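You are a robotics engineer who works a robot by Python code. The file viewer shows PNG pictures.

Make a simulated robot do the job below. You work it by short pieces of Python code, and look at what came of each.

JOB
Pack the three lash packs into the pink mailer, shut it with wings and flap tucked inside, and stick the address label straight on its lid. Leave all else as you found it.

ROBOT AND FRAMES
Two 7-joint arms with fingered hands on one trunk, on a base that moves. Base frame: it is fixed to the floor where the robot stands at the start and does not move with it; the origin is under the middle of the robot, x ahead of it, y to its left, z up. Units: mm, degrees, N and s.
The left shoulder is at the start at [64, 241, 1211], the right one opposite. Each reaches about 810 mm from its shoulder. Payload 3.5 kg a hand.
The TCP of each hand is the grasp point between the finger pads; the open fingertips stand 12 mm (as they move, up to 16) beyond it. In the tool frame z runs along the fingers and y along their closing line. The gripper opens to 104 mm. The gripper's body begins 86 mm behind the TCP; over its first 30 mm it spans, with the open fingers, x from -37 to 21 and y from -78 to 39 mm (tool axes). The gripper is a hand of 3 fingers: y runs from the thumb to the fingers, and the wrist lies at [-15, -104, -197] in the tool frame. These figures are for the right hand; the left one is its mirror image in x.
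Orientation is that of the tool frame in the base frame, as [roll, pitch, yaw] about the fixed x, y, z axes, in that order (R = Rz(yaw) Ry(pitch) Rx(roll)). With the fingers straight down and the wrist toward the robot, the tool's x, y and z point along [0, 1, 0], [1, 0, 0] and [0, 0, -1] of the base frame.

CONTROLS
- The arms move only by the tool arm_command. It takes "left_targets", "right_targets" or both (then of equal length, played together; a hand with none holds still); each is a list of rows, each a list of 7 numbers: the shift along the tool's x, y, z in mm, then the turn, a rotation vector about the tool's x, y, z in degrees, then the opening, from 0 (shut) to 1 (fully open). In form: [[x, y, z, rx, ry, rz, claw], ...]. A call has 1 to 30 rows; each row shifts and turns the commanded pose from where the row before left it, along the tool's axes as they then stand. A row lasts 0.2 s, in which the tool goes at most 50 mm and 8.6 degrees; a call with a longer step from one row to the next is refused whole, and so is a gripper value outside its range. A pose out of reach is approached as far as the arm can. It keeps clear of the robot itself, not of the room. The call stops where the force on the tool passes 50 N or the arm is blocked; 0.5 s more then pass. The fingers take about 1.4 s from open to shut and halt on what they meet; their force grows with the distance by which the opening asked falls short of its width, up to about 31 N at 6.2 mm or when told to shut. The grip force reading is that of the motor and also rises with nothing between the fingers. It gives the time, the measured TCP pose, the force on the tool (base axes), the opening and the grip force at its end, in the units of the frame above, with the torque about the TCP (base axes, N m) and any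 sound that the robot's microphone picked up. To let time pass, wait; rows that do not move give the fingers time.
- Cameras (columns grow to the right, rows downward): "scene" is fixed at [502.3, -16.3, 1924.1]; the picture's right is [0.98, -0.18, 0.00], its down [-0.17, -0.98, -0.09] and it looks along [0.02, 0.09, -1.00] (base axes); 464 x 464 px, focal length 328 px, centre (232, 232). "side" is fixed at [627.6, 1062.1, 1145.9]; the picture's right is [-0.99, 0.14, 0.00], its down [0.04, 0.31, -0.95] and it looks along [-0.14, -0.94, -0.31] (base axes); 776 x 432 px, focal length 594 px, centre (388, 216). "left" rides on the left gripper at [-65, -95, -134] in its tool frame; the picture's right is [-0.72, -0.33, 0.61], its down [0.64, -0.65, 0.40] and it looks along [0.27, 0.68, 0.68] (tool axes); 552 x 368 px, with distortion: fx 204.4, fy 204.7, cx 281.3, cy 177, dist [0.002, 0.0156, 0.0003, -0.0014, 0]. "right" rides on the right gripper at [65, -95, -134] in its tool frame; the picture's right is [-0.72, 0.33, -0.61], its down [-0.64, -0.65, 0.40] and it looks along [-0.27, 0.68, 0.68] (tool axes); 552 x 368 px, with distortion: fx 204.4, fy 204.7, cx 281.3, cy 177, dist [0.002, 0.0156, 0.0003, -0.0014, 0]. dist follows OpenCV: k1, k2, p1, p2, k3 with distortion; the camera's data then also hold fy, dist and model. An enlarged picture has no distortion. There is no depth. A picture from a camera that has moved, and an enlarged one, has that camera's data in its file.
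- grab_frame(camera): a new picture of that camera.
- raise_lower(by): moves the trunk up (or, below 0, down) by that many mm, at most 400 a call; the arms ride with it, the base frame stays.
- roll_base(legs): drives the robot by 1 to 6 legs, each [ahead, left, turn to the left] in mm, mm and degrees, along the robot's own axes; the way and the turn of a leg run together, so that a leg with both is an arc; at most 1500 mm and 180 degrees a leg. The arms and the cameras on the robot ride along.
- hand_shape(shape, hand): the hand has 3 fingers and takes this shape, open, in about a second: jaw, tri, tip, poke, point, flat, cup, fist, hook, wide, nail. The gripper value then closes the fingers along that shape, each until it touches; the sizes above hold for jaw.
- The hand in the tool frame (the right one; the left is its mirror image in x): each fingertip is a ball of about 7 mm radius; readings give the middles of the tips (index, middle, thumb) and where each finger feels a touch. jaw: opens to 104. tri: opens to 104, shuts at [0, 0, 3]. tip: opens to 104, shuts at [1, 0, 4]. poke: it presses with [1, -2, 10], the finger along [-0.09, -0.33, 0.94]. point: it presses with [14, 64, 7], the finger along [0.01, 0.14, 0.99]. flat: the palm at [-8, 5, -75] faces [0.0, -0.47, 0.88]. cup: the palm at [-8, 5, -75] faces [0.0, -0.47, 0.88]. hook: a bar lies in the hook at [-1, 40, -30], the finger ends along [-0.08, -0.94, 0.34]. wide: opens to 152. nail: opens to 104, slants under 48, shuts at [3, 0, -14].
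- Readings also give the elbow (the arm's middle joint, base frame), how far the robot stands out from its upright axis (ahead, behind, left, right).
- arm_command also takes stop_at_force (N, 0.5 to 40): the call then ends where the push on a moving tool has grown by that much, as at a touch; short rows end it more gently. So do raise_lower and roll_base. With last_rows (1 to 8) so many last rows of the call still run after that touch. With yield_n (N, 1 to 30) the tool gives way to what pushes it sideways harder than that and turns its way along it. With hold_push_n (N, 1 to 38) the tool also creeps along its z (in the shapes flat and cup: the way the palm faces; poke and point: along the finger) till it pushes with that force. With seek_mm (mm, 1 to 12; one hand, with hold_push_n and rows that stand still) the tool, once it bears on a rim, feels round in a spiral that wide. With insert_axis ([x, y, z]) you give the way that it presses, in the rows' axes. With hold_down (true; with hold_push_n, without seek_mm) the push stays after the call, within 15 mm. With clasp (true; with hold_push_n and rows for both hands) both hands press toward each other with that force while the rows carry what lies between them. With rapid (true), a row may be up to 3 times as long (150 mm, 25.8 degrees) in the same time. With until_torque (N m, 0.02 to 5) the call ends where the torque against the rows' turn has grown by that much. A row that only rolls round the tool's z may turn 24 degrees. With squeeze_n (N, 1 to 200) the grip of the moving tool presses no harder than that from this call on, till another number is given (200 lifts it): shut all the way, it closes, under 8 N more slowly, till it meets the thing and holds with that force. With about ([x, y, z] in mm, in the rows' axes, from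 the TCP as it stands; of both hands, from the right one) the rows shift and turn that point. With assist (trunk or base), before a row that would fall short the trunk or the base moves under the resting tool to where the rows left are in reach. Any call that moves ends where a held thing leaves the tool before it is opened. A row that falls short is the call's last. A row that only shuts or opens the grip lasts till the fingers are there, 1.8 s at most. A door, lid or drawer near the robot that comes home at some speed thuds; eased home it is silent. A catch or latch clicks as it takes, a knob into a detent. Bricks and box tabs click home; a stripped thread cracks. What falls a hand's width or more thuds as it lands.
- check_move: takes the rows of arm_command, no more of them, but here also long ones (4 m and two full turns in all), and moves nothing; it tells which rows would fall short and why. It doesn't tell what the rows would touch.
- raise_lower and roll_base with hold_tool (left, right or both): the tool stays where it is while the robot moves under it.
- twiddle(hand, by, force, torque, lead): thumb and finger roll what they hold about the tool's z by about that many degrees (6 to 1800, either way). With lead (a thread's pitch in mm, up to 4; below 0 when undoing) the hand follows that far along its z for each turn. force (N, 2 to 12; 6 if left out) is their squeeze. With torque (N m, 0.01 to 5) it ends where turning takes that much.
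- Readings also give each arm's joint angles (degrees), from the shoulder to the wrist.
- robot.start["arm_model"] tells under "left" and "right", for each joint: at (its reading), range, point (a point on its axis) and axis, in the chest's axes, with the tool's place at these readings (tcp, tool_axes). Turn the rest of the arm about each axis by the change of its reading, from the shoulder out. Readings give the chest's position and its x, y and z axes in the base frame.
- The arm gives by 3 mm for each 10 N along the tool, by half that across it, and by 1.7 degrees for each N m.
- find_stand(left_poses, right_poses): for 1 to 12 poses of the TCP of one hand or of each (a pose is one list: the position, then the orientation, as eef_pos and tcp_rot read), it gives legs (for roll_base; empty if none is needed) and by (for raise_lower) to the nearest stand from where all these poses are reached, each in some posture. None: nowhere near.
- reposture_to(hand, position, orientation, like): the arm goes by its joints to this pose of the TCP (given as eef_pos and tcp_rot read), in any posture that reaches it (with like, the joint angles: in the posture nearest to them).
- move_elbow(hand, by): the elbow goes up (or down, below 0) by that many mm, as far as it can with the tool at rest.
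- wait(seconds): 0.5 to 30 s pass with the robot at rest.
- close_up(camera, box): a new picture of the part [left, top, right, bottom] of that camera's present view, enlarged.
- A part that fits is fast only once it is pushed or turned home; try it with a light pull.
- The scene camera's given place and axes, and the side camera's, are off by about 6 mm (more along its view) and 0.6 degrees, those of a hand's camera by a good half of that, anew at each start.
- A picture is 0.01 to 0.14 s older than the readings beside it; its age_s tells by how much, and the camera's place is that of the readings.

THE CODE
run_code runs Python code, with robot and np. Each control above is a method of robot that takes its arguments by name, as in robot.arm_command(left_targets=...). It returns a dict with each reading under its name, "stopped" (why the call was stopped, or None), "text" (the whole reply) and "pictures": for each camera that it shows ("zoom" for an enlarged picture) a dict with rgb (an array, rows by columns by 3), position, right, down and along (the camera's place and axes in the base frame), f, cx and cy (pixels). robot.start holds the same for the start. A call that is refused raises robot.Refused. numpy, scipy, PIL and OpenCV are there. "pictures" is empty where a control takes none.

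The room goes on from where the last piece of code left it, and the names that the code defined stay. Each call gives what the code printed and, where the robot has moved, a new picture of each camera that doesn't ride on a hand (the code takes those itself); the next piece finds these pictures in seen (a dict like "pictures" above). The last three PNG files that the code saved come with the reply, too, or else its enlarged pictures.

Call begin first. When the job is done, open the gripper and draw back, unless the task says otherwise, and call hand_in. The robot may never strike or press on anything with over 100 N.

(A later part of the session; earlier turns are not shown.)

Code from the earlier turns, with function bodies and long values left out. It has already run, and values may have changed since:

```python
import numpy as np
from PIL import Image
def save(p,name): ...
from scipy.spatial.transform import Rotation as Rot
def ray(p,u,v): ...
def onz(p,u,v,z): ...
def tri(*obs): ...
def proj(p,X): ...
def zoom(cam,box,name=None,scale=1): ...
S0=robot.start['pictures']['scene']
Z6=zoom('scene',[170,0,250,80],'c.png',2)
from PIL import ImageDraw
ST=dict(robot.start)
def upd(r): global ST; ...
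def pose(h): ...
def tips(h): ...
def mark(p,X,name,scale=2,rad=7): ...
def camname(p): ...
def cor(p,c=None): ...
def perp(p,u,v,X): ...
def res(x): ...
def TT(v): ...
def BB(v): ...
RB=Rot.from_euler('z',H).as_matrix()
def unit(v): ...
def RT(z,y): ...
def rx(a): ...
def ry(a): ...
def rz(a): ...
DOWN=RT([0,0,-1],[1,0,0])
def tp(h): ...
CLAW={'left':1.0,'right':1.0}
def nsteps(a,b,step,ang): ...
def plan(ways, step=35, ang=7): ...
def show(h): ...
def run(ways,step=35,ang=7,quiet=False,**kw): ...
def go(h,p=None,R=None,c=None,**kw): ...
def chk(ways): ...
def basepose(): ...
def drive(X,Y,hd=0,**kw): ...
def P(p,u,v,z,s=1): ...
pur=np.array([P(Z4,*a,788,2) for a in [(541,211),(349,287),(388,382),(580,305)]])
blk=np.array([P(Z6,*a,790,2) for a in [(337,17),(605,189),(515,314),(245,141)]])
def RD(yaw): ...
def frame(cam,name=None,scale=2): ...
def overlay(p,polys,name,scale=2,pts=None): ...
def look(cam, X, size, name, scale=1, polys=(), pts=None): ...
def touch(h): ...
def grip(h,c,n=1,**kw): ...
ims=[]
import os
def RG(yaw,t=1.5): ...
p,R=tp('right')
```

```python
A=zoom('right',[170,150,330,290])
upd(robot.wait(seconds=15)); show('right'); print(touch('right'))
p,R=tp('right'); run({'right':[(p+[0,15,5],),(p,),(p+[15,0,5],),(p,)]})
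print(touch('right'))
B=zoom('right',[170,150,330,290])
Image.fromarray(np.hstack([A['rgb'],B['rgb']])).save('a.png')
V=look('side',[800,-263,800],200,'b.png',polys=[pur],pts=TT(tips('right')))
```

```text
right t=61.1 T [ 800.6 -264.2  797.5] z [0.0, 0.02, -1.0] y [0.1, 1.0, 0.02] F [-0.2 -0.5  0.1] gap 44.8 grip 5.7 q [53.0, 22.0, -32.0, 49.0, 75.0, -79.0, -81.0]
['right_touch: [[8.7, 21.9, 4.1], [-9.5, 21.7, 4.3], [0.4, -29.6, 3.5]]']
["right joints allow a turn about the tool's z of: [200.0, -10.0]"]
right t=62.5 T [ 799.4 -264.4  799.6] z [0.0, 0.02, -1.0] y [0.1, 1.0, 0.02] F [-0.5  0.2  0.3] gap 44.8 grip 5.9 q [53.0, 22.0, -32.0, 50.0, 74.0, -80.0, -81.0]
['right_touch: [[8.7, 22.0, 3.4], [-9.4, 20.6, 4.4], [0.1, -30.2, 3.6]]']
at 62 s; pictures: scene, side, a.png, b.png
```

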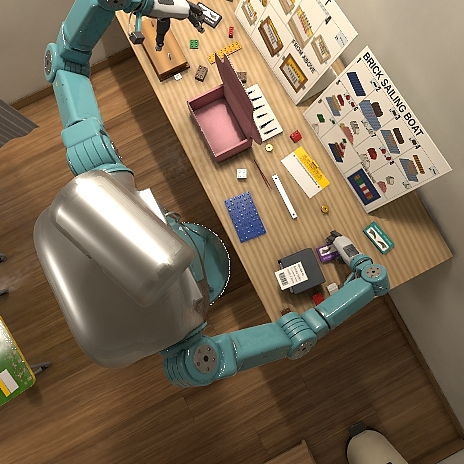

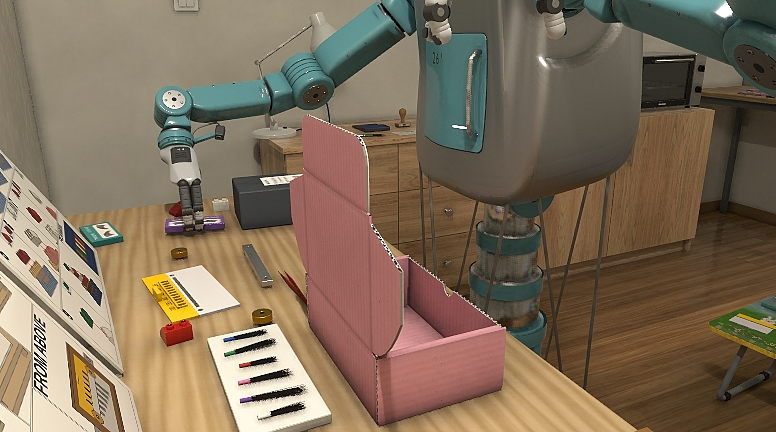

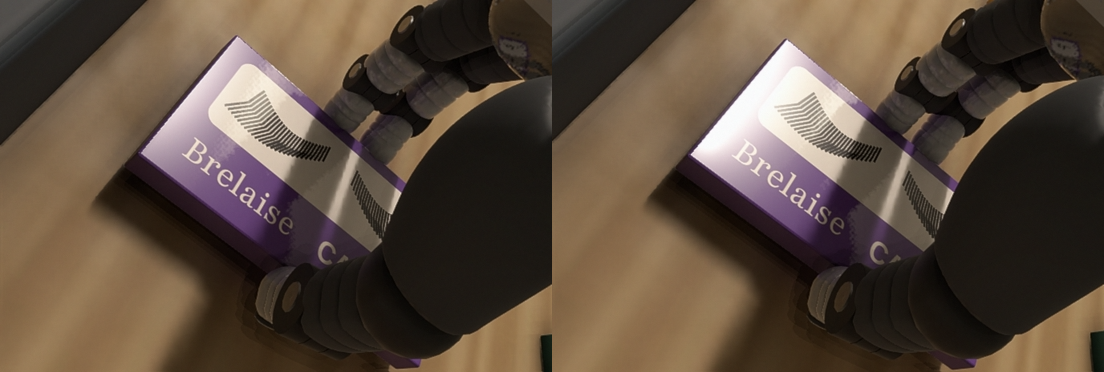

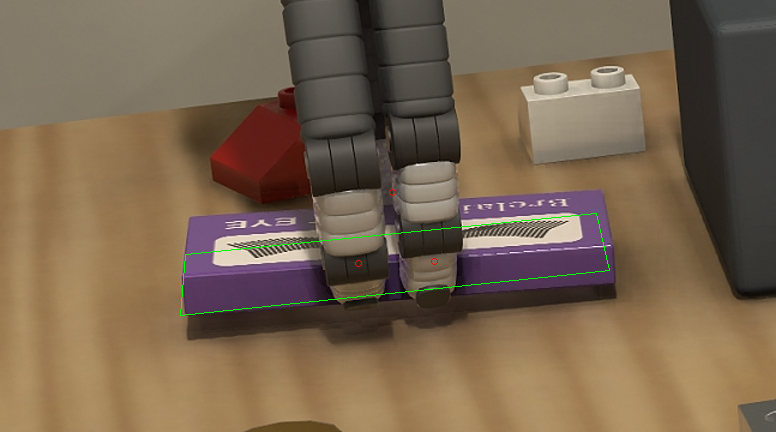

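```python
p,R=tp('right'); go('right',[800.5,-264.5,788],step=2,stop_at_force=3)
grip('right',0.58,1)
V=look('side',[800,-263,800],200,'b.png',polys=[pur],pts=TT(tips('right')))
Zs=zoom('scene',[0,0,232,232],'a.png',2)
for a in [(0,100),(60,78),(130,50)]: print('wall',P(S0,*a,0))
for z in (0,400,800): print('grey',P(S0,38,125,z))
print('stool',P(S0,0,318,450),P(S0,35,375,450))
from itertools import product
def eul(R): return Rot.from_matrix(RB@R).as_euler('xyz',degrees=True).tolist()
def bp(p,R): return BB(p).tolist()+eul(R)
print(robot.find_stand(right_poses=[bp([640,297,795],RG(0)),bp([640,297,900],RG(0))])['text'])
```

```text
STOPPED: stopped in row 5 (right hand): the force on the tool changed by as much as was asked; the commanded pose now lies on the row's line, as far along as the tool got
["right joints allow a turn about the tool's z of: [190.0, -10.0]", "stopped in row 5 (right hand): the force on the tool changed by as much as was asked; the commanded pose now lies on the row's line, as far along as the tool got"]
right t=64.0 T [ 800.4 -264.1  792.1] z [0.0, 0.02, -1.0] y [0.1, 1.0, 0.02] F [ 0.4 -0.5  0.4] gap 44.8 grip 6.1 q [54.0, 21.0, -32.0, 48.0, 74.0, -79.0, -83.0]
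right t=65.5 T [ 800.4 -264.3  792.1] z [0.0, 0.02, -1.0] y [0.1, 1.0, 0.02] F [0.2 1.1 0.7] gap 62.4 grip 0.1 q [54.0, 21.0, -32.0, 48.0, 74.0, -79.0, -83.0]
[[9.0, 39.0, 4.1], [-9.2, 37.6, 3.9], [-0.5, -40.7, 2.5]] ['right_touch: [-, -, [4.1, -46.3, 11.1]]']
wall [-354.9 1384.4    0. ]
wall [  32.1 1345.8    0. ]
wall [ 495.7 1314.3   -0. ]
grey [-210.3 1131.7    0. ]
grey [-67.6 862.8 400. ]
grey [ 75.1 593.9 800. ]
stool [-553.8   96.3  450. ] [-512.7 -195.6  450. ]
legs: [[75.0, 225.0, 0.0]]
by: 0.0
at 65 s; pictures: scene, side, b.png, a.png
```

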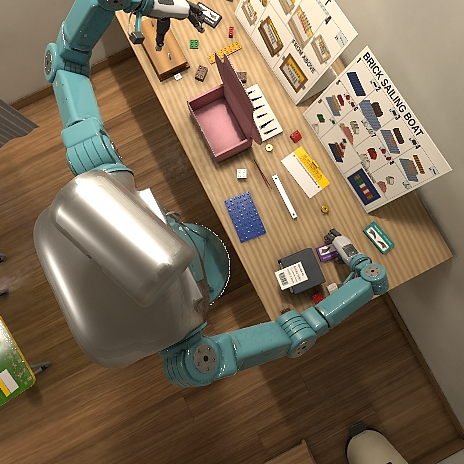

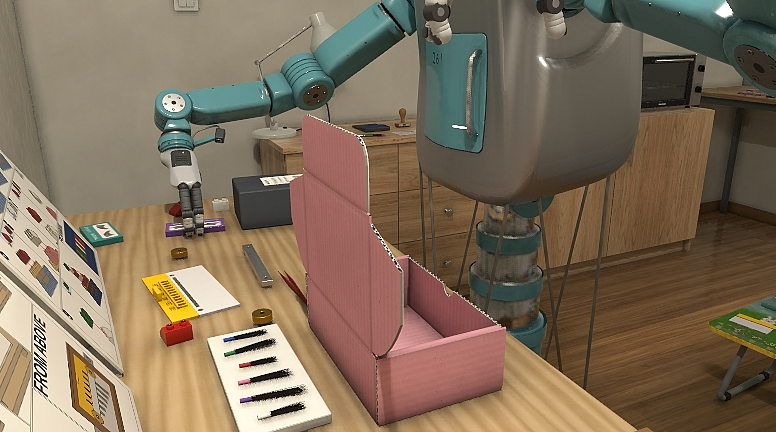

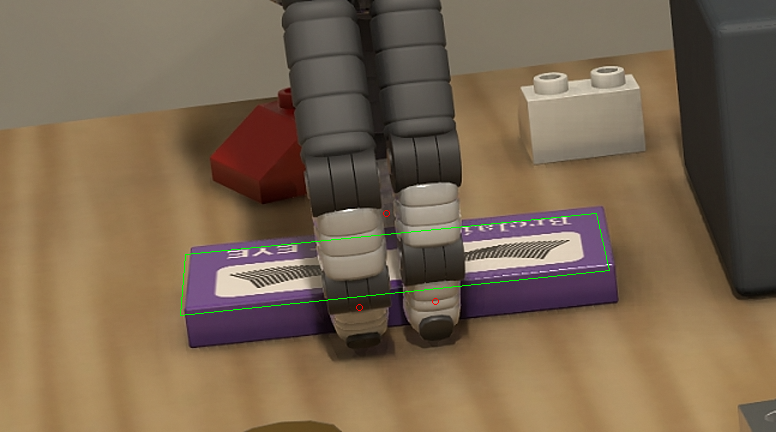

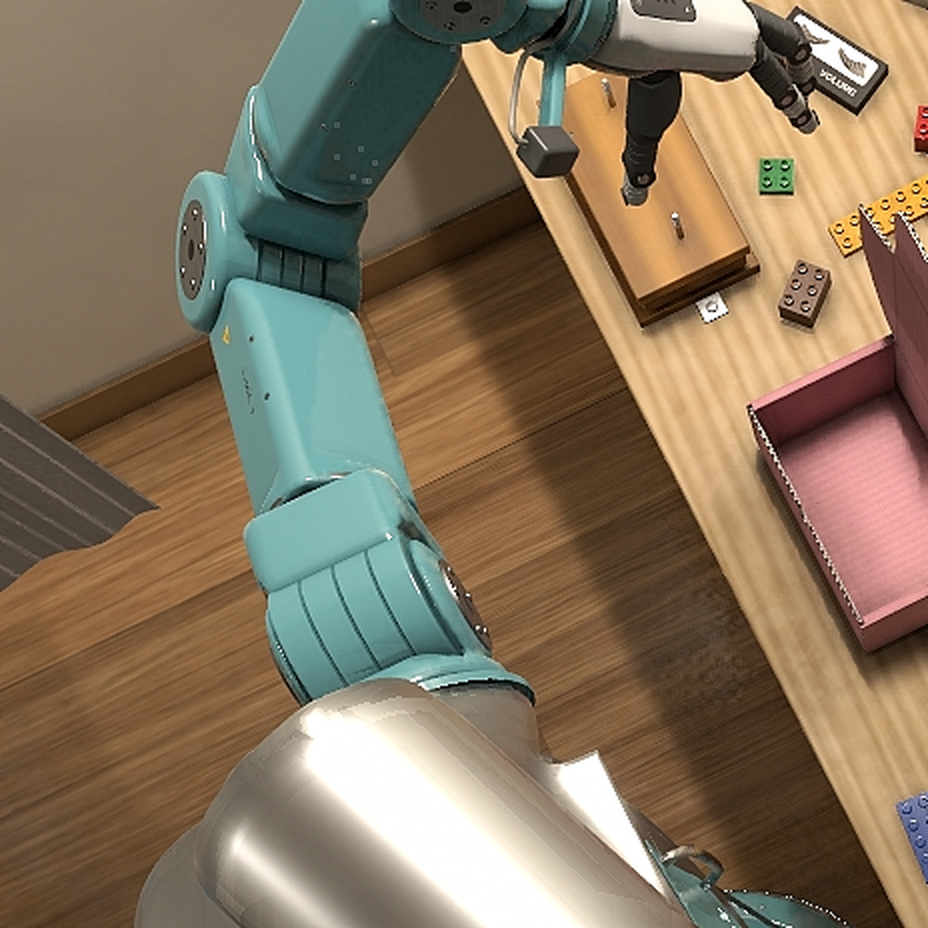

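```python
pl,Rl=tp('left')
w={'left':[(pl+[0,130,0],RD(110))]}
r=chk(w)
if 'every row' in r['text']:
    run(w); L1=frame('left','a.png')
```

```text
every row is in reach
left fingertips at the last pose, as now bent (base frame): [[400.0, 743.0, 1137.0], [385.0, 734.0, 1136.0], [464.0, 646.0, 1137.0]]
["left joints allow a turn about the tool's z of: [170.0, -80.0]"]
left t=69.2 T [ 608.9  542.  1140. ] z [-0.0, 0.01, -1.0] y [-0.35, 0.94, 0.01] F [-0.4  0.4 -0.1] gap 103.7 grip 0.1 q [-4.0, 111.0, 16.0, 95.0, 77.0, -110.0, 114.0]
at 69 s; pictures: scene, side, a.png
```

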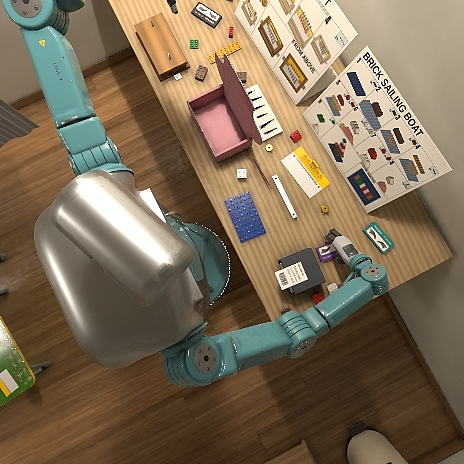

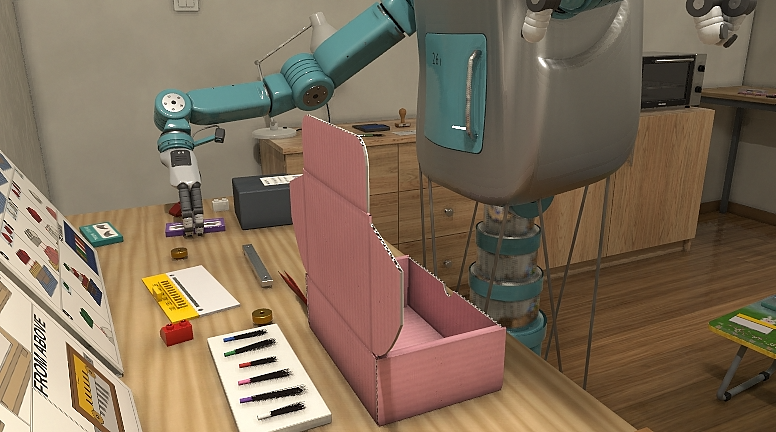

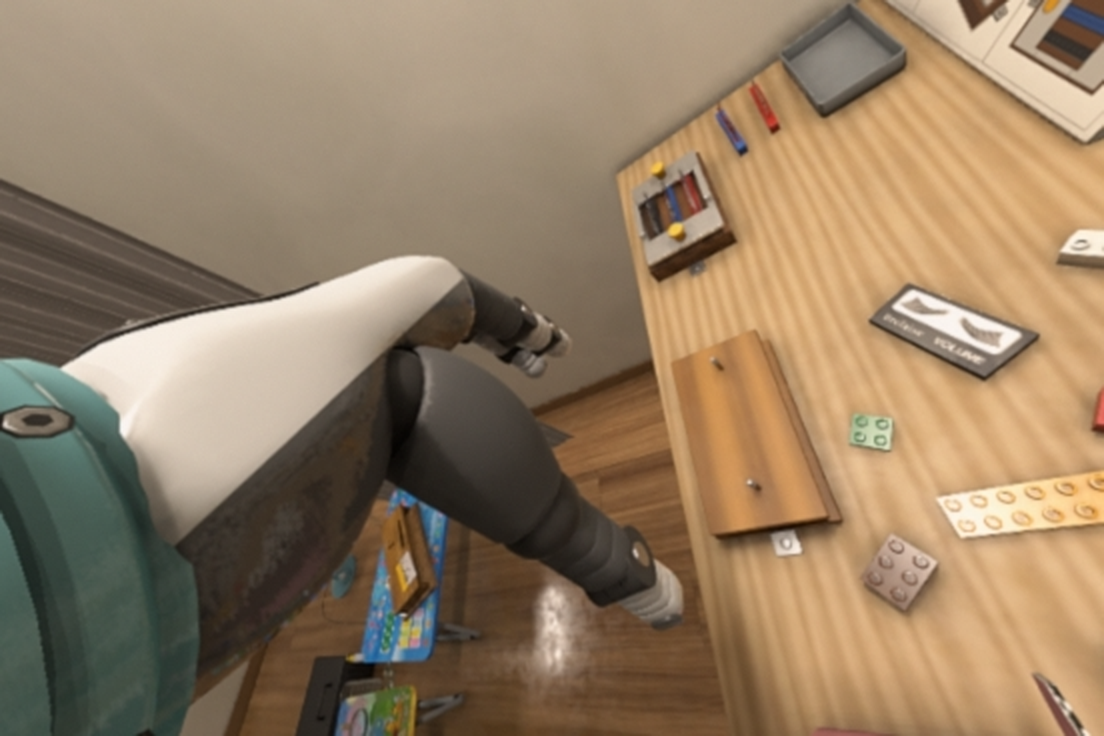

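```python
X,e=tri((L1,574/2,436/2),(cor(Zs),159/2,509/2)); print('curtain corner',TT(X),e)
w={'left':[([590,380,1130],RD(-20))]}
r=chk(w)
if 'every row' in r['text']: run(w)
print(TT(ST['left_elbow']),ST['stands out'])
```

```text
curtain corner [-214.5 1128.3  -28.2] [3.9, 3.9]
every row is in reach
left fingertips at the last pose, as now bent (base frame): [[514.0, 523.0, 1127.0], [516.0, 540.0, 1126.0], [398.0, 536.0, 1128.0]]
["left joints allow a turn about the tool's z of: [80.0, -180.0]"]
left t=73.4 T [ 588.1  381.3 1131.2] z [0.0, 0.0, -1.0] y [0.94, -0.34, 0.0] F [-0.4 -0.1 -0.2] gap 103.7 grip 0.1 q [69.0, 113.0, -47.0, 121.0, 113.0, -62.0, -7.0]
[ 222.4  467.1 1277.1] [606.0, 240.0, 591.0, 404.0]
at 73 s; pictures: scene, side
```

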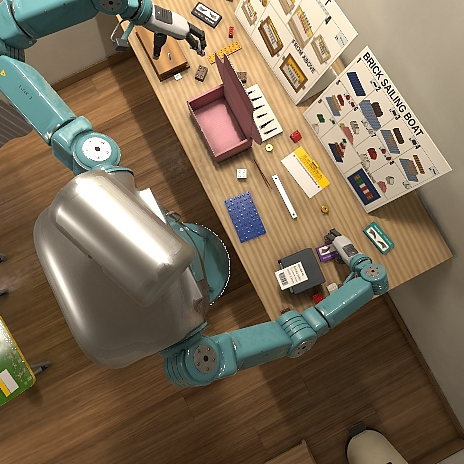

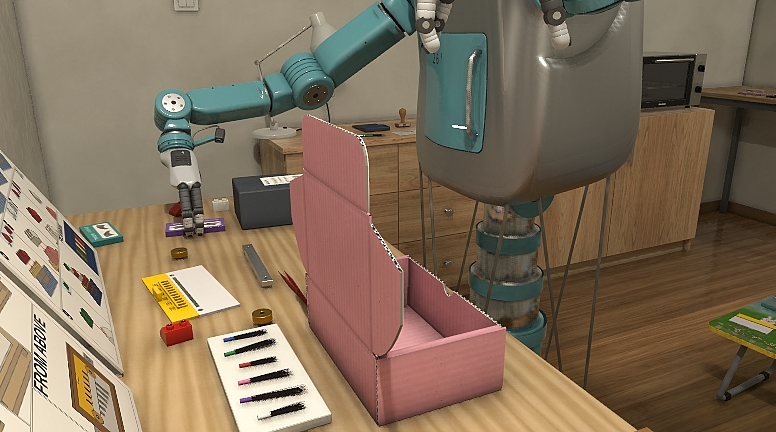

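```python
r=chk({'right':[([800,-264,900],),([661,-239,900],RG(0)),([701,-239,900],),([701,-239,795],)]})
assert 'every row' in r['text']
grip('right',0.58,3,hold_push_n=6)
grip('right',0.0,5,hold_push_n=6,squeeze_n=5)
p,R=tp('right'); r=go('right',p+[0,0,12],step=4); print(touch('right'))
A=zoom('right',[170,150,330,290])
assert not r['stopped'] and ST['right_finger_gap']>43
r=run({'right':[([800,-264,900],),([661,-239,900],RG(0))]},step=30,ang=8); print(touch('right'))
B=zoom('right',[170,150,330,290])
Image.fromarray(np.hstack([A['rgb'],B['rgb']])).save('a.png')
```

```text
every row is in reach
right fingertips at the last pose, as now bent (base frame): [[774.0, -10.0, 792.0], [778.0, -27.0, 791.0], [702.0, -40.0, 791.0]]
right t=74.2 T [ 802.2 -264.   792.1] z [0.0, 0.02, -1.0] y [0.1, 1.0, 0.02] F [-1.2 -0.2  7.2] gap 59.9 grip 0.1 q [54.0, 21.0, -32.0, 47.0, 74.0, -79.0, -83.0]
[[9.0, 39.0, 4.1], [-9.2, 37.6, 3.9], [1.1, -38.9, 3.1]] ['right_touch: [-, -, [5.5, -43.0, 10.2]]']
right t=76.2 T [ 800.6 -265.6  791.9] z [0.0, 0.02, -1.0] y [0.1, 1.0, 0.02] F [-0.2 -1.3  6.3] gap 46.9 grip 5.5 q [54.0, 21.0, -32.0, 47.0, 74.0, -79.0, -83.0]
[[9.0, 26.8, 3.7], [-9.3, 25.6, 3.3], [-0.8, -37.1, 3.5]] ['right_touch: [[9.6, 20.8, 3.8], [-8.0, 21.9, 2.7], [2.0, -37.3, 8.2]]']
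["right joints allow a turn about the tool's z of: [190.0, -10.0]"]
right t=77.1 T [ 801.2 -265.1  800.1] z [0.0, 0.02, -1.0] y [0.1, 0.99, 0.02] F [-0.4 -0.8 -0.3] gap 46.3 grip 5.0 q [54.0, 22.0, -32.0, 49.0, 74.0, -80.0, -81.0]
['right_touch: [[8.8, 21.3, 3.5], [-8.6, 21.4, 3.8], [-0.1, -30.1, 2.6]]']
["right joints allow a turn about the tool's z of: [50.0, -250.0]"]
right t=80.6 T [ 660.5 -239.9  901.1] z [0.03, -0.0, -1.0] y [1.0, -0.0, 0.03] F [ 0.2 -0.2  0.2] gap 46.3 grip 4.9 q [18.0, 27.0, -27.0, 135.0, 9.0, -98.0, 38.0]
['right_touch: [[9.0, 22.3, 3.5], [-8.4, 20.4, 3.8], [-0.3, -30.5, 3.5]]']
at 81 s; pictures: scene, side, a.png
```

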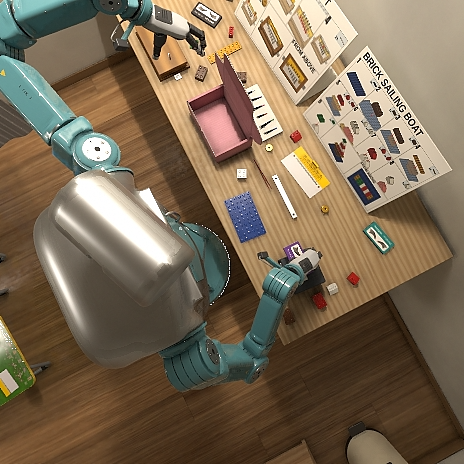

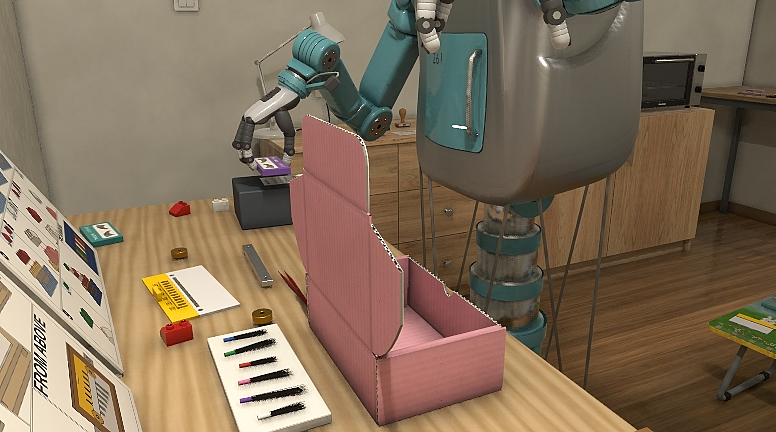

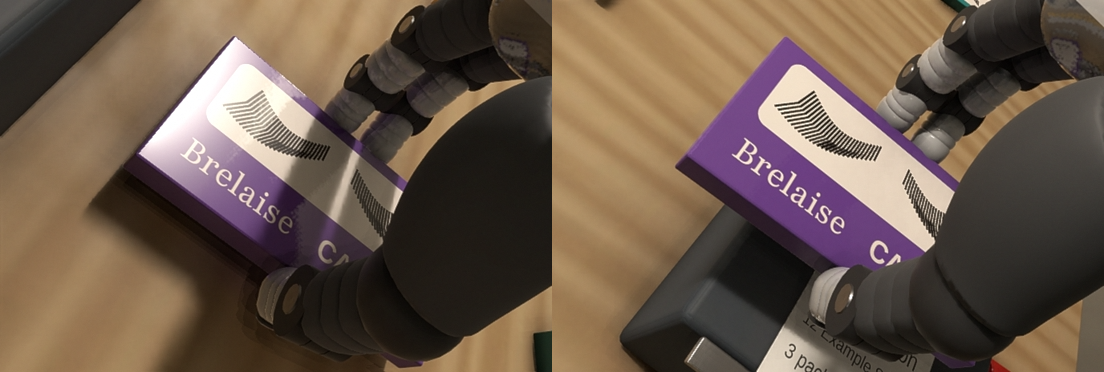

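```python
drive(186,477); show('right'); print(touch('right'),TT(ST['right_elbow']))
go('right',[638,297,885],RG(0),step=25)
rim=np.array([[579,405,852.5],[718.5,405,852.5],[718.5,188,852.5],[580,188,852.5]])
F1=frame('right'); overlay(F1,[rim],'a.png',2)
V=look('side',[640,297,880],330,'b.png',polys=[rim])
V=look('scene',[640,297,860],300,'c.png',2,polys=[rim])
```

```text
base (array([179.2, 483.5]), np.float64(0.5)) chest [ 226.3  481.5 1212.8]
right t=83.8 T [602.5 301.  902. ] z [0.03, -0.0, -1.0] y [1.0, 0.0, 0.03] F [ 0.6 -1.1 -0.4] gap 46.5 grip 5.4 q [19.0, 27.0, -27.0, 135.0, 9.0, -99.0, 38.0]
['right_touch: [[9.2, 22.1, 2.8], [-8.7, 21.8, 3.8], [0.5, -30.3, 3.3]]'] [326.9 118.4 944.5]
["right joints allow a turn about the tool's z of: [60.0, -230.0]"]
right t=84.8 T [638.3 298.6 884. ] z [0.02, -0.0, -1.0] y [1.0, 0.0, 0.02] F [-0.7 -1.  -0.4] gap 46.6 grip 4.5 q [21.0, 26.0, -27.0, 126.0, 10.0, -93.0, 36.0]
at 85 s; pictures: scene, side, a.png, b.png, c.png
```

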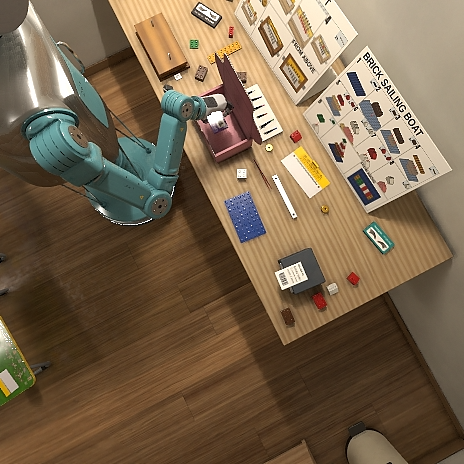

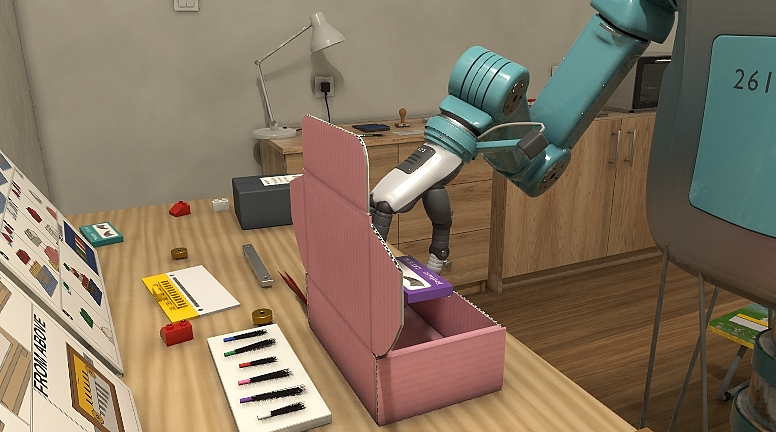

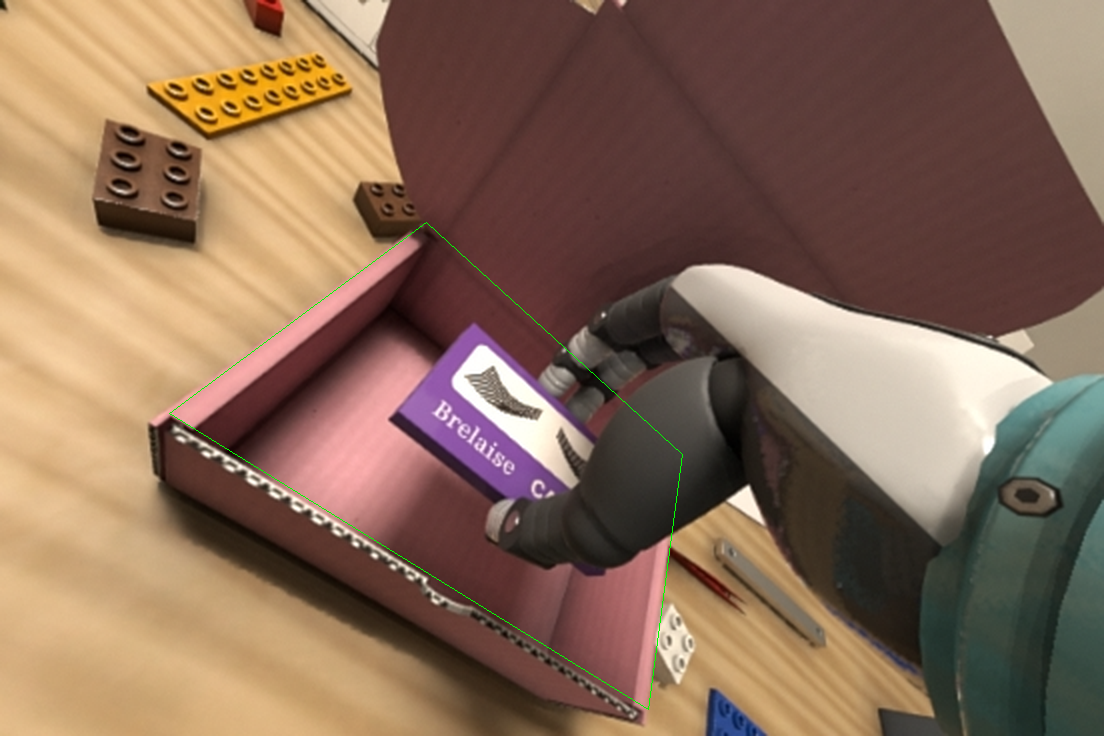

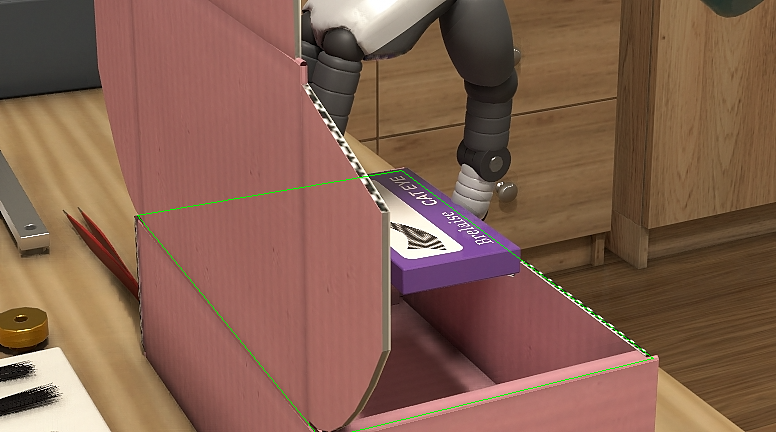

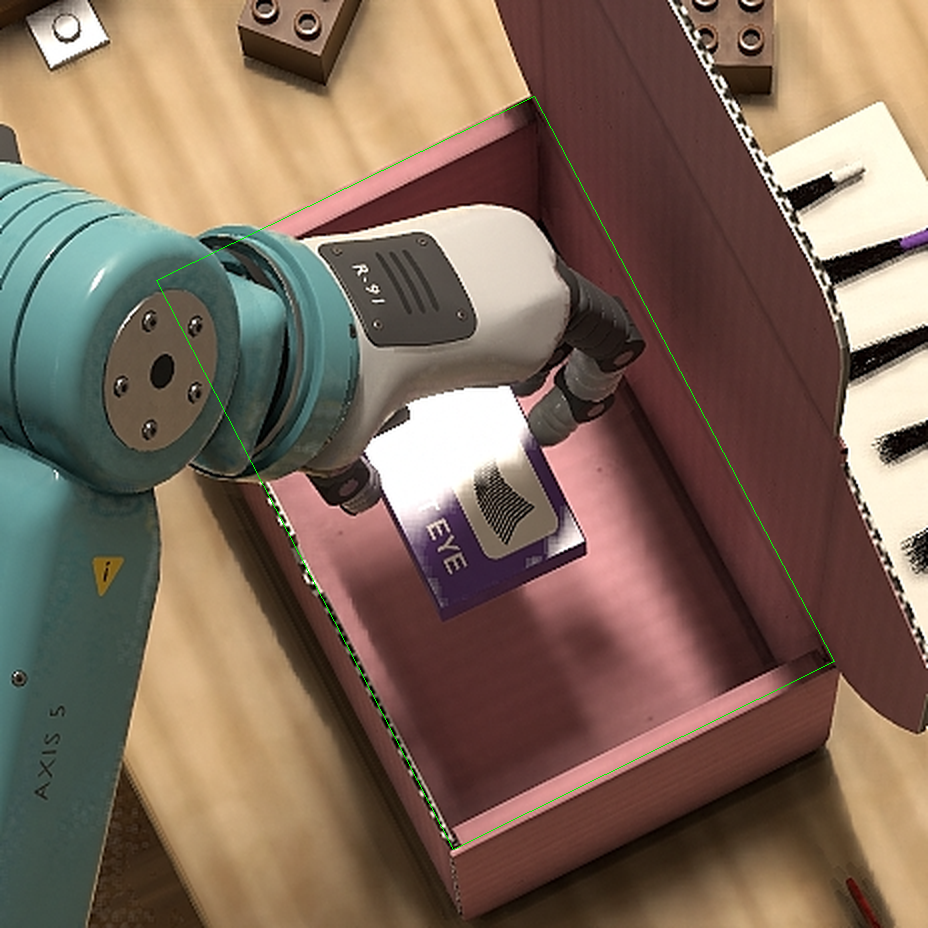

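```python
r=go('right',[641,297,806],RG(0),step=12,stop_at_force=4); print(touch('right'))
if not r['stopped']:
    r=go('right',[641,297,790],RG(0),step=2,stop_at_force=2.5); print(touch('right'))
F1=frame('right'); overlay(F1,[rim],'a.png',2)
V=look('side',[640,297,860],330,'b.png',polys=[rim],pts=TT(tips('right')))
```

```text
["right joints allow a turn about the tool's z of: [80.0, -230.0]"]
right t=88.3 T [640.5 298.1 806.3] z [0.02, -0.0, -1.0] y [1.0, -0.0, 0.02] F [0.3 0.4 0.4] gap 46.6 grip 4.8 q [14.0, 25.0, -29.0, 116.0, 4.0, -78.0, 37.0]
['right_touch: [[8.4, 21.5, 2.5], [-7.4, 21.8, 4.5], [0.0, -29.9, 3.4]]']
STOPPED: stopped in row 9 (right hand): the force on the tool changed by as much as was asked; the commanded pose now lies on the row's line, as far along as the tool got
["right joints allow a turn about the tool's z of: [80.0, -220.0]", "stopped in row 9 (right hand): the force on the tool changed by as much as was asked; the commanded pose now lies on the row's line, as far along as the tool got"]
right t=90.5 T [641.2 297.8 796.1] z [0.02, 0.0, -1.0] y [1.0, -0.0, 0.02] F [ 0.7 -0.6  0.1] gap 46.5 grip 4.6 q [14.0, 25.0, -29.0, 114.0, 4.0, -75.0, 37.0]
['right_touch: [[8.9, 22.0, 4.1], [-9.6, 20.9, 4.0], [1.2, -31.4, 5.8]]']
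at 91 s; pictures: scene, side, a.png, b.png
```

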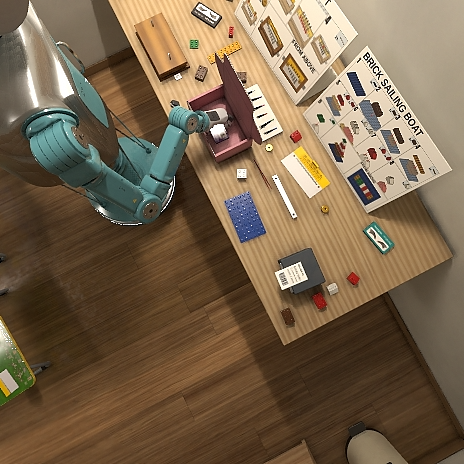

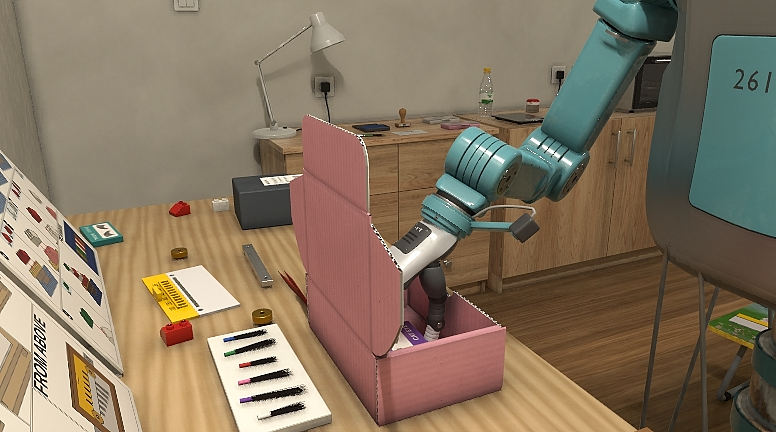

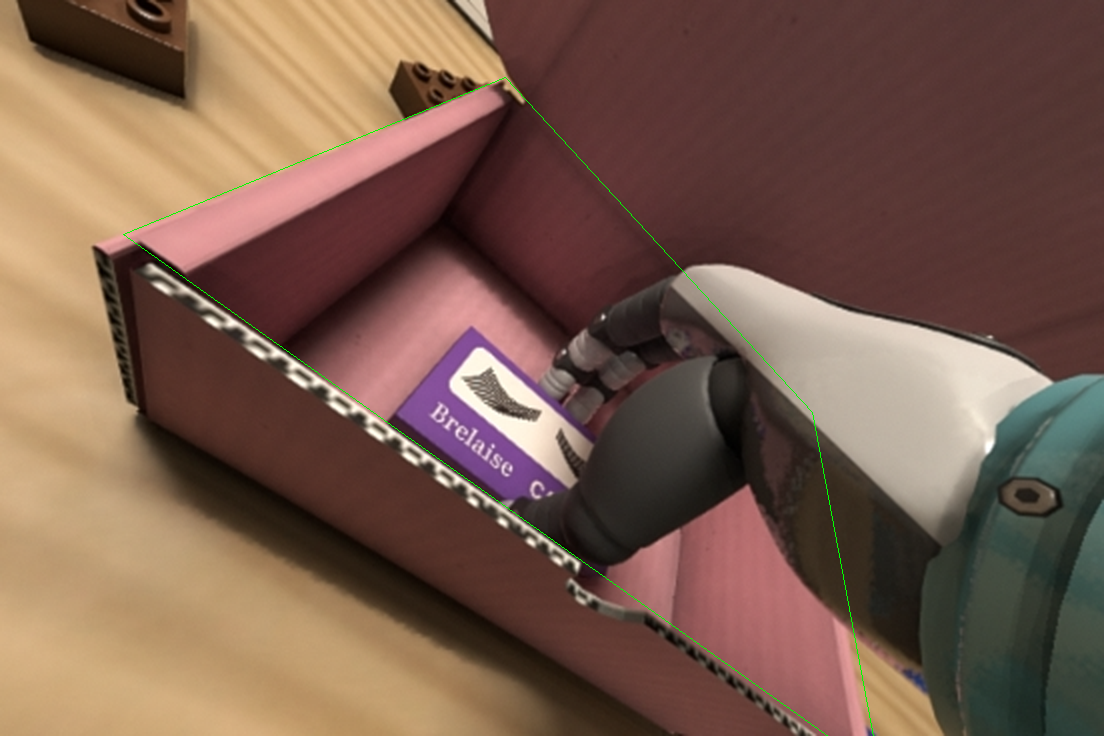

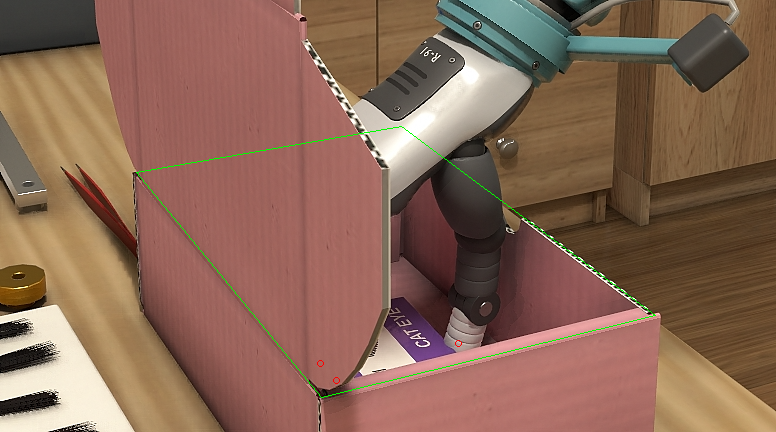

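```python
grip('right',0.55,2)
p,R=tp('right'); go('right',p+[-2,0,25],step=8); go('right',[630,297,900],step=25)
go('right',[600,297,920],step=25)
F1=frame('right'); overlay(F1,[rim],'a.png',2)
V=look('scene',[640,297,860],300,'c.png',2,polys=[rim])
```

```text
right t=91.8 T [641.2 297.5 795.9] z [0.03, -0.0, -1.0] y [1.0, -0.01, 0.03] F [ 0.8  1.  -0.1] gap 61.3 grip 0.1 q [14.0, 25.0, -29.0, 114.0, 3.0, -75.0, 37.0]
[[8.9, 32.6, 3.9], [-9.2, 32.3, 3.8], [0.3, -43.3, 3.3]] ['right_touch: [-, -, [4.2, -48.2, 12.4]]']
["right joints allow a turn about the tool's z of: [80.0, -230.0]"]
right t=92.8 T [638.5 296.6 821.4] z [0.03, -0.0, -1.0] y [1.0, -0.0, 0.03] F [ 1.3 -0.5 -0.4] gap 59.3 grip 0.0 q [15.0, 26.0, -28.0, 118.0, 5.0, -80.0, 36.0]
["right joints allow a turn about the tool's z of: [50.0, -240.0]"]
right t=94.0 T [631.8 296.6 900.1] z [0.03, -0.0, -1.0] y [1.0, -0.0, 0.03] F [-0.2  0.3 -0.6] gap 59.3 grip 0.0 q [21.0, 25.0, -25.0, 129.0, 10.0, -96.0, 35.0]
["right joints allow a turn about the tool's z of: [20.0, -250.0]"]
right t=94.9 T [598.8 296.7 919.6] z [0.03, -0.0, -1.0] y [1.0, -0.01, 0.03] F [ 0.5  0.9 -0.5] gap 59.3 grip 0.1 q [20.0, 26.0, -25.0, 138.0, 10.0, -103.0, 36.0]
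at 95 s; pictures: scene, side, a.png, c.png
```

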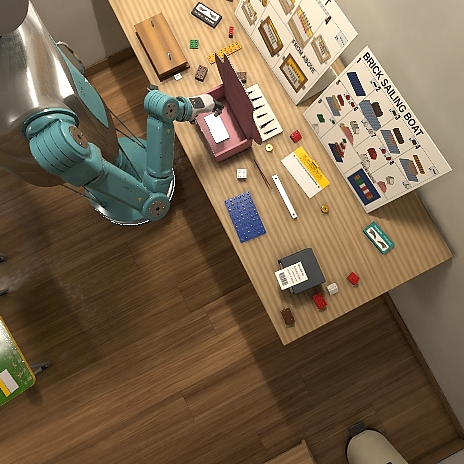

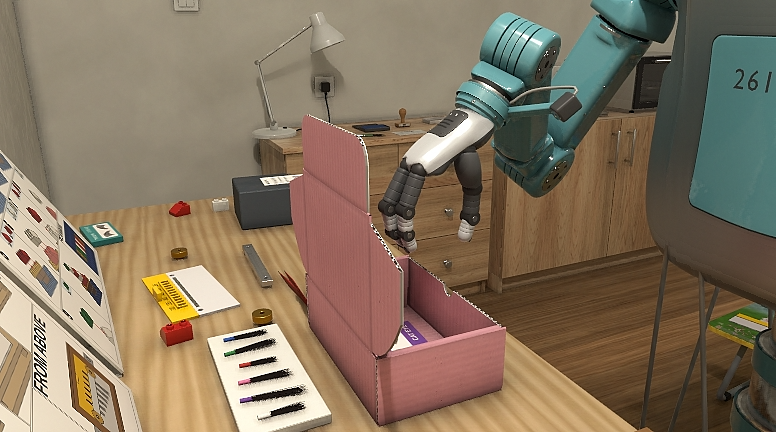

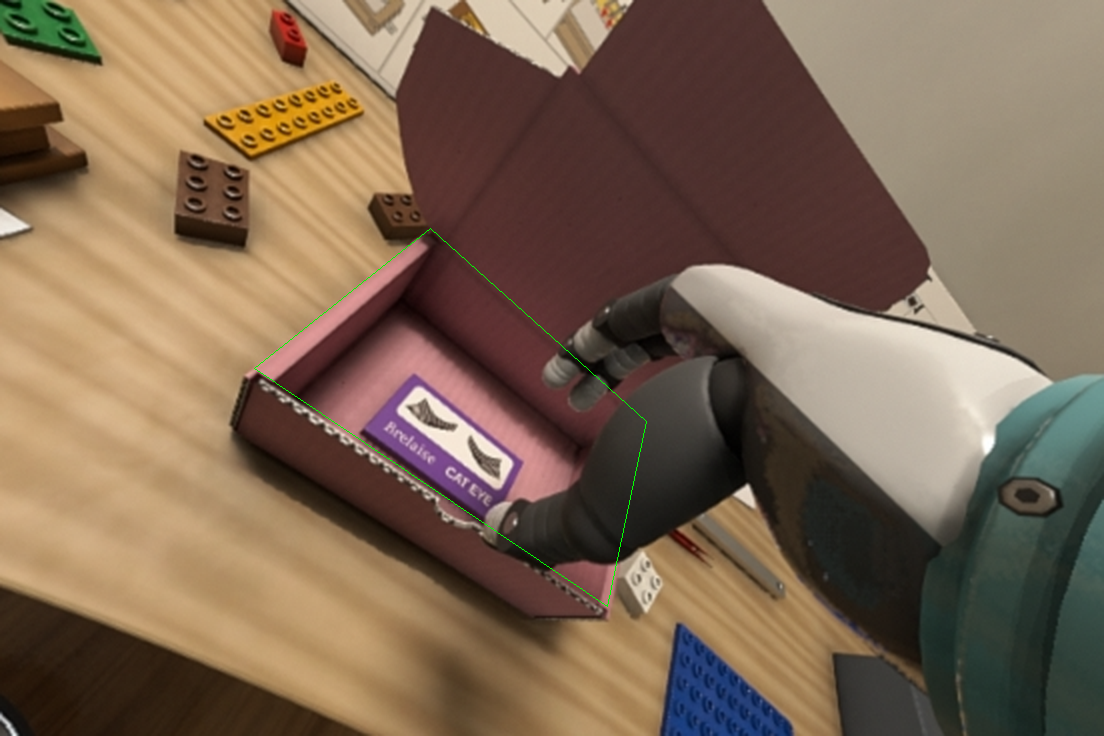

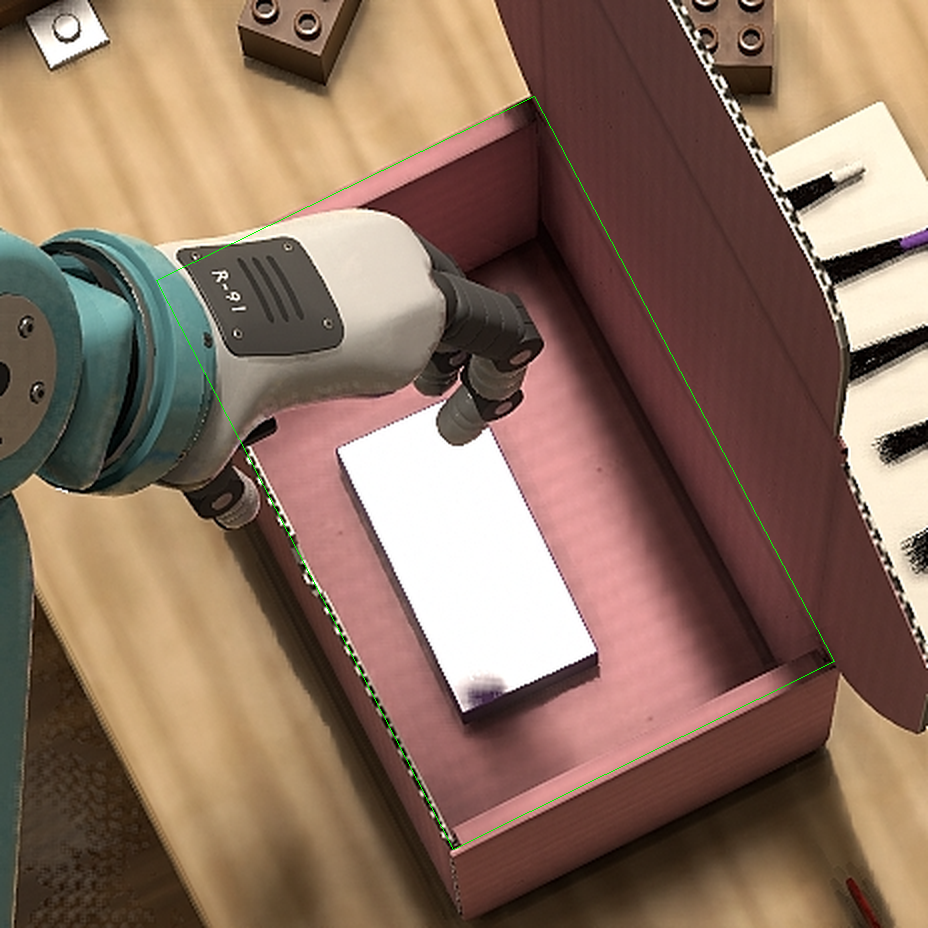

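```python
upd(robot.hand_shape(shape='tri',hand='left')); CLAW['left']=1
r=upd(robot.reposture_to(hand='left',position=BB([720,720,1020]).tolist(),orientation=eul(RG(28.6)),like=[40,35,-20,105,30,-95,10])); show('left'); print(TT(ST['left_elbow']))
w={'left':[([799,705.5,900],RG(28.6),0.62),([799,705.5,835],)]}
r=chk(w); assert 'every row' in r['text']
run(w)
F1=frame('left'); overlay(F1,[blk],'a.png',2,TT(tips('left')))
V=look('scene',[799,705,800],250,'b.png',1.5,polys=[blk],pts=TT(tips('left')))
```

```text
left t=98.9 T [ 720.7  720.3 1020.2] z [0.03, 0.02, -1.0] y [0.88, 0.48, 0.03] F [0.4 0.3 0.1] gap 102.1 grip 0.0 q [59.0, 31.0, -39.0, 111.0, 22.0, -114.0, 64.0]
[ 469.8  863.3 1064.7]
every row is in reach
left fingertips at the last pose, as now bent (base frame): [[611.0, 937.0, 833.0], [600.0, 950.0, 832.0], [523.0, 860.0, 831.0]]
["left joints allow a turn about the tool's z of: [100.0, -60.0]"]
left t=100.9 T [797.4 702.6 834.8] z [0.02, 0.01, -1.0] y [0.88, 0.48, 0.02] F [0.9 0.1 0.3] gap 65.2 grip 0.1 q [50.0, 21.0, -46.0, 77.0, 8.0, -80.0, 65.0]
at 101 s; pictures: scene, side, a.png, b.png
```

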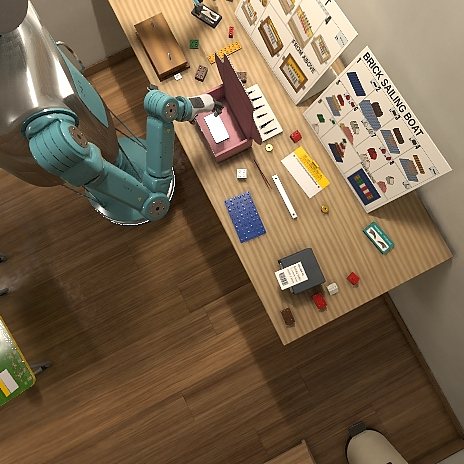

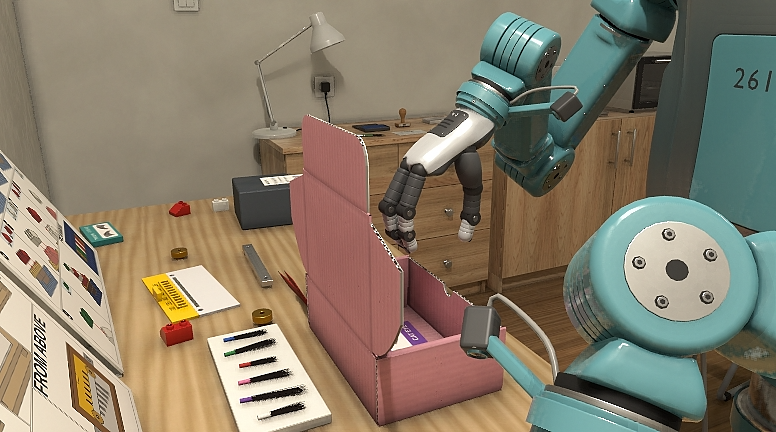

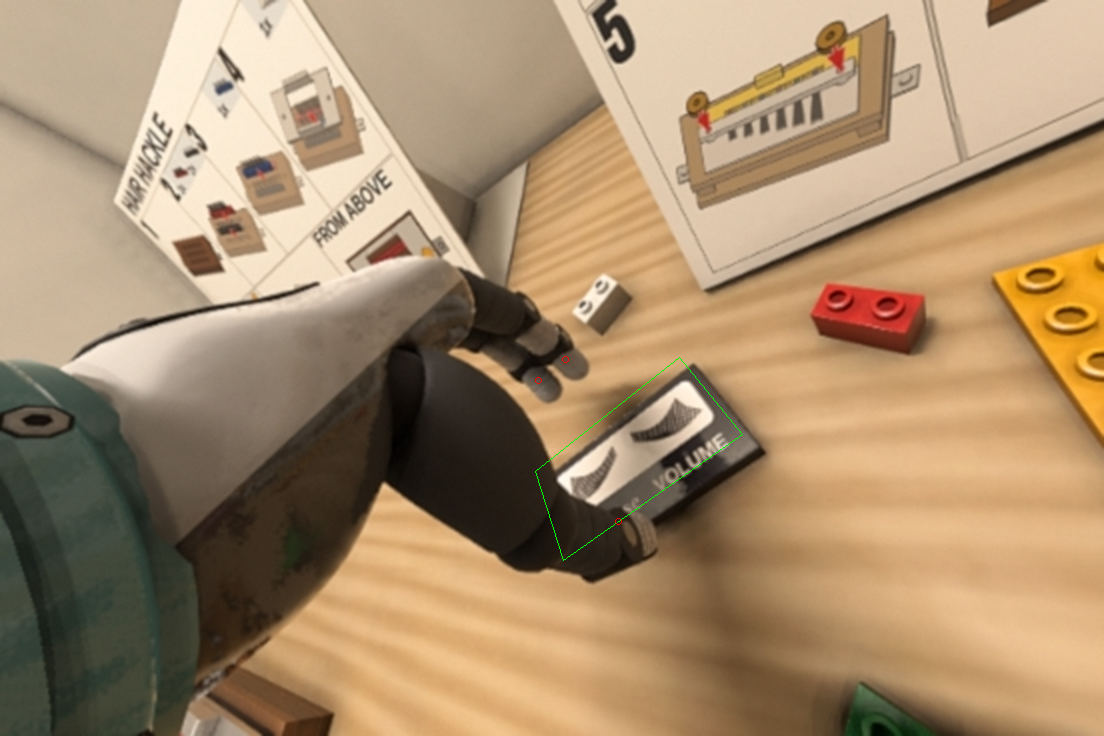

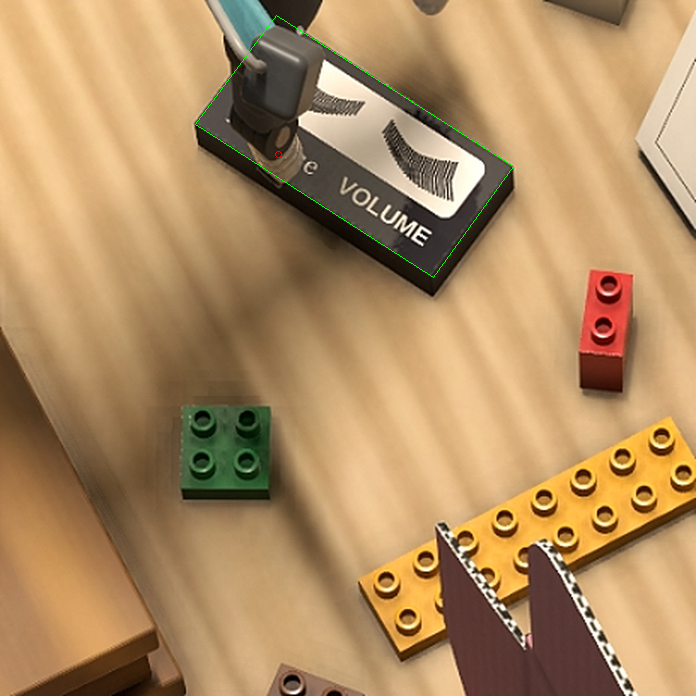

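```python
a=P(F1,695,364,790,2); b=P(F1,765,453,790,2); print(a,b,blk[1],blk[2])
a=P(F1,695-7,364-4,790,2); b=P(F1,765-7,453-4,790,2); print(a,b)
print(tri((F1,695/2,364/2),(cor(Z6),605/2,189/2)),BB(blk[1]))
go('left',[799,701,803],RG(28.6),step=12)
F1=look('left',[799,701,790],220,'a.png',1.5,polys=[blk],pts=TT(tips('left')))
```

```text
[840.  664.4 790. ] [792.7 639.6 790. ] [846.1 672.  790. ] [801.6 647.1 790. ]
[843.2 667.8 790. ] [794.7 642.  790. ]
(array([617.5, 876.4, 795.2]), [3.8, 3.8]) [620.4 884.7 790. ]
["left joints allow a turn about the tool's z of: [100.0, -50.0]"]
left t=101.8 T [798.8 702.5 802.2] z [0.02, 0.01, -1.0] y [0.88, 0.48, 0.02] F [-0.4 -0.1 -0.3] gap 65.2 grip 0.0 q [50.0, 20.0, -49.0, 72.0, 8.0, -75.0, 67.0]
at 102 s; pictures: scene, side, a.png
```

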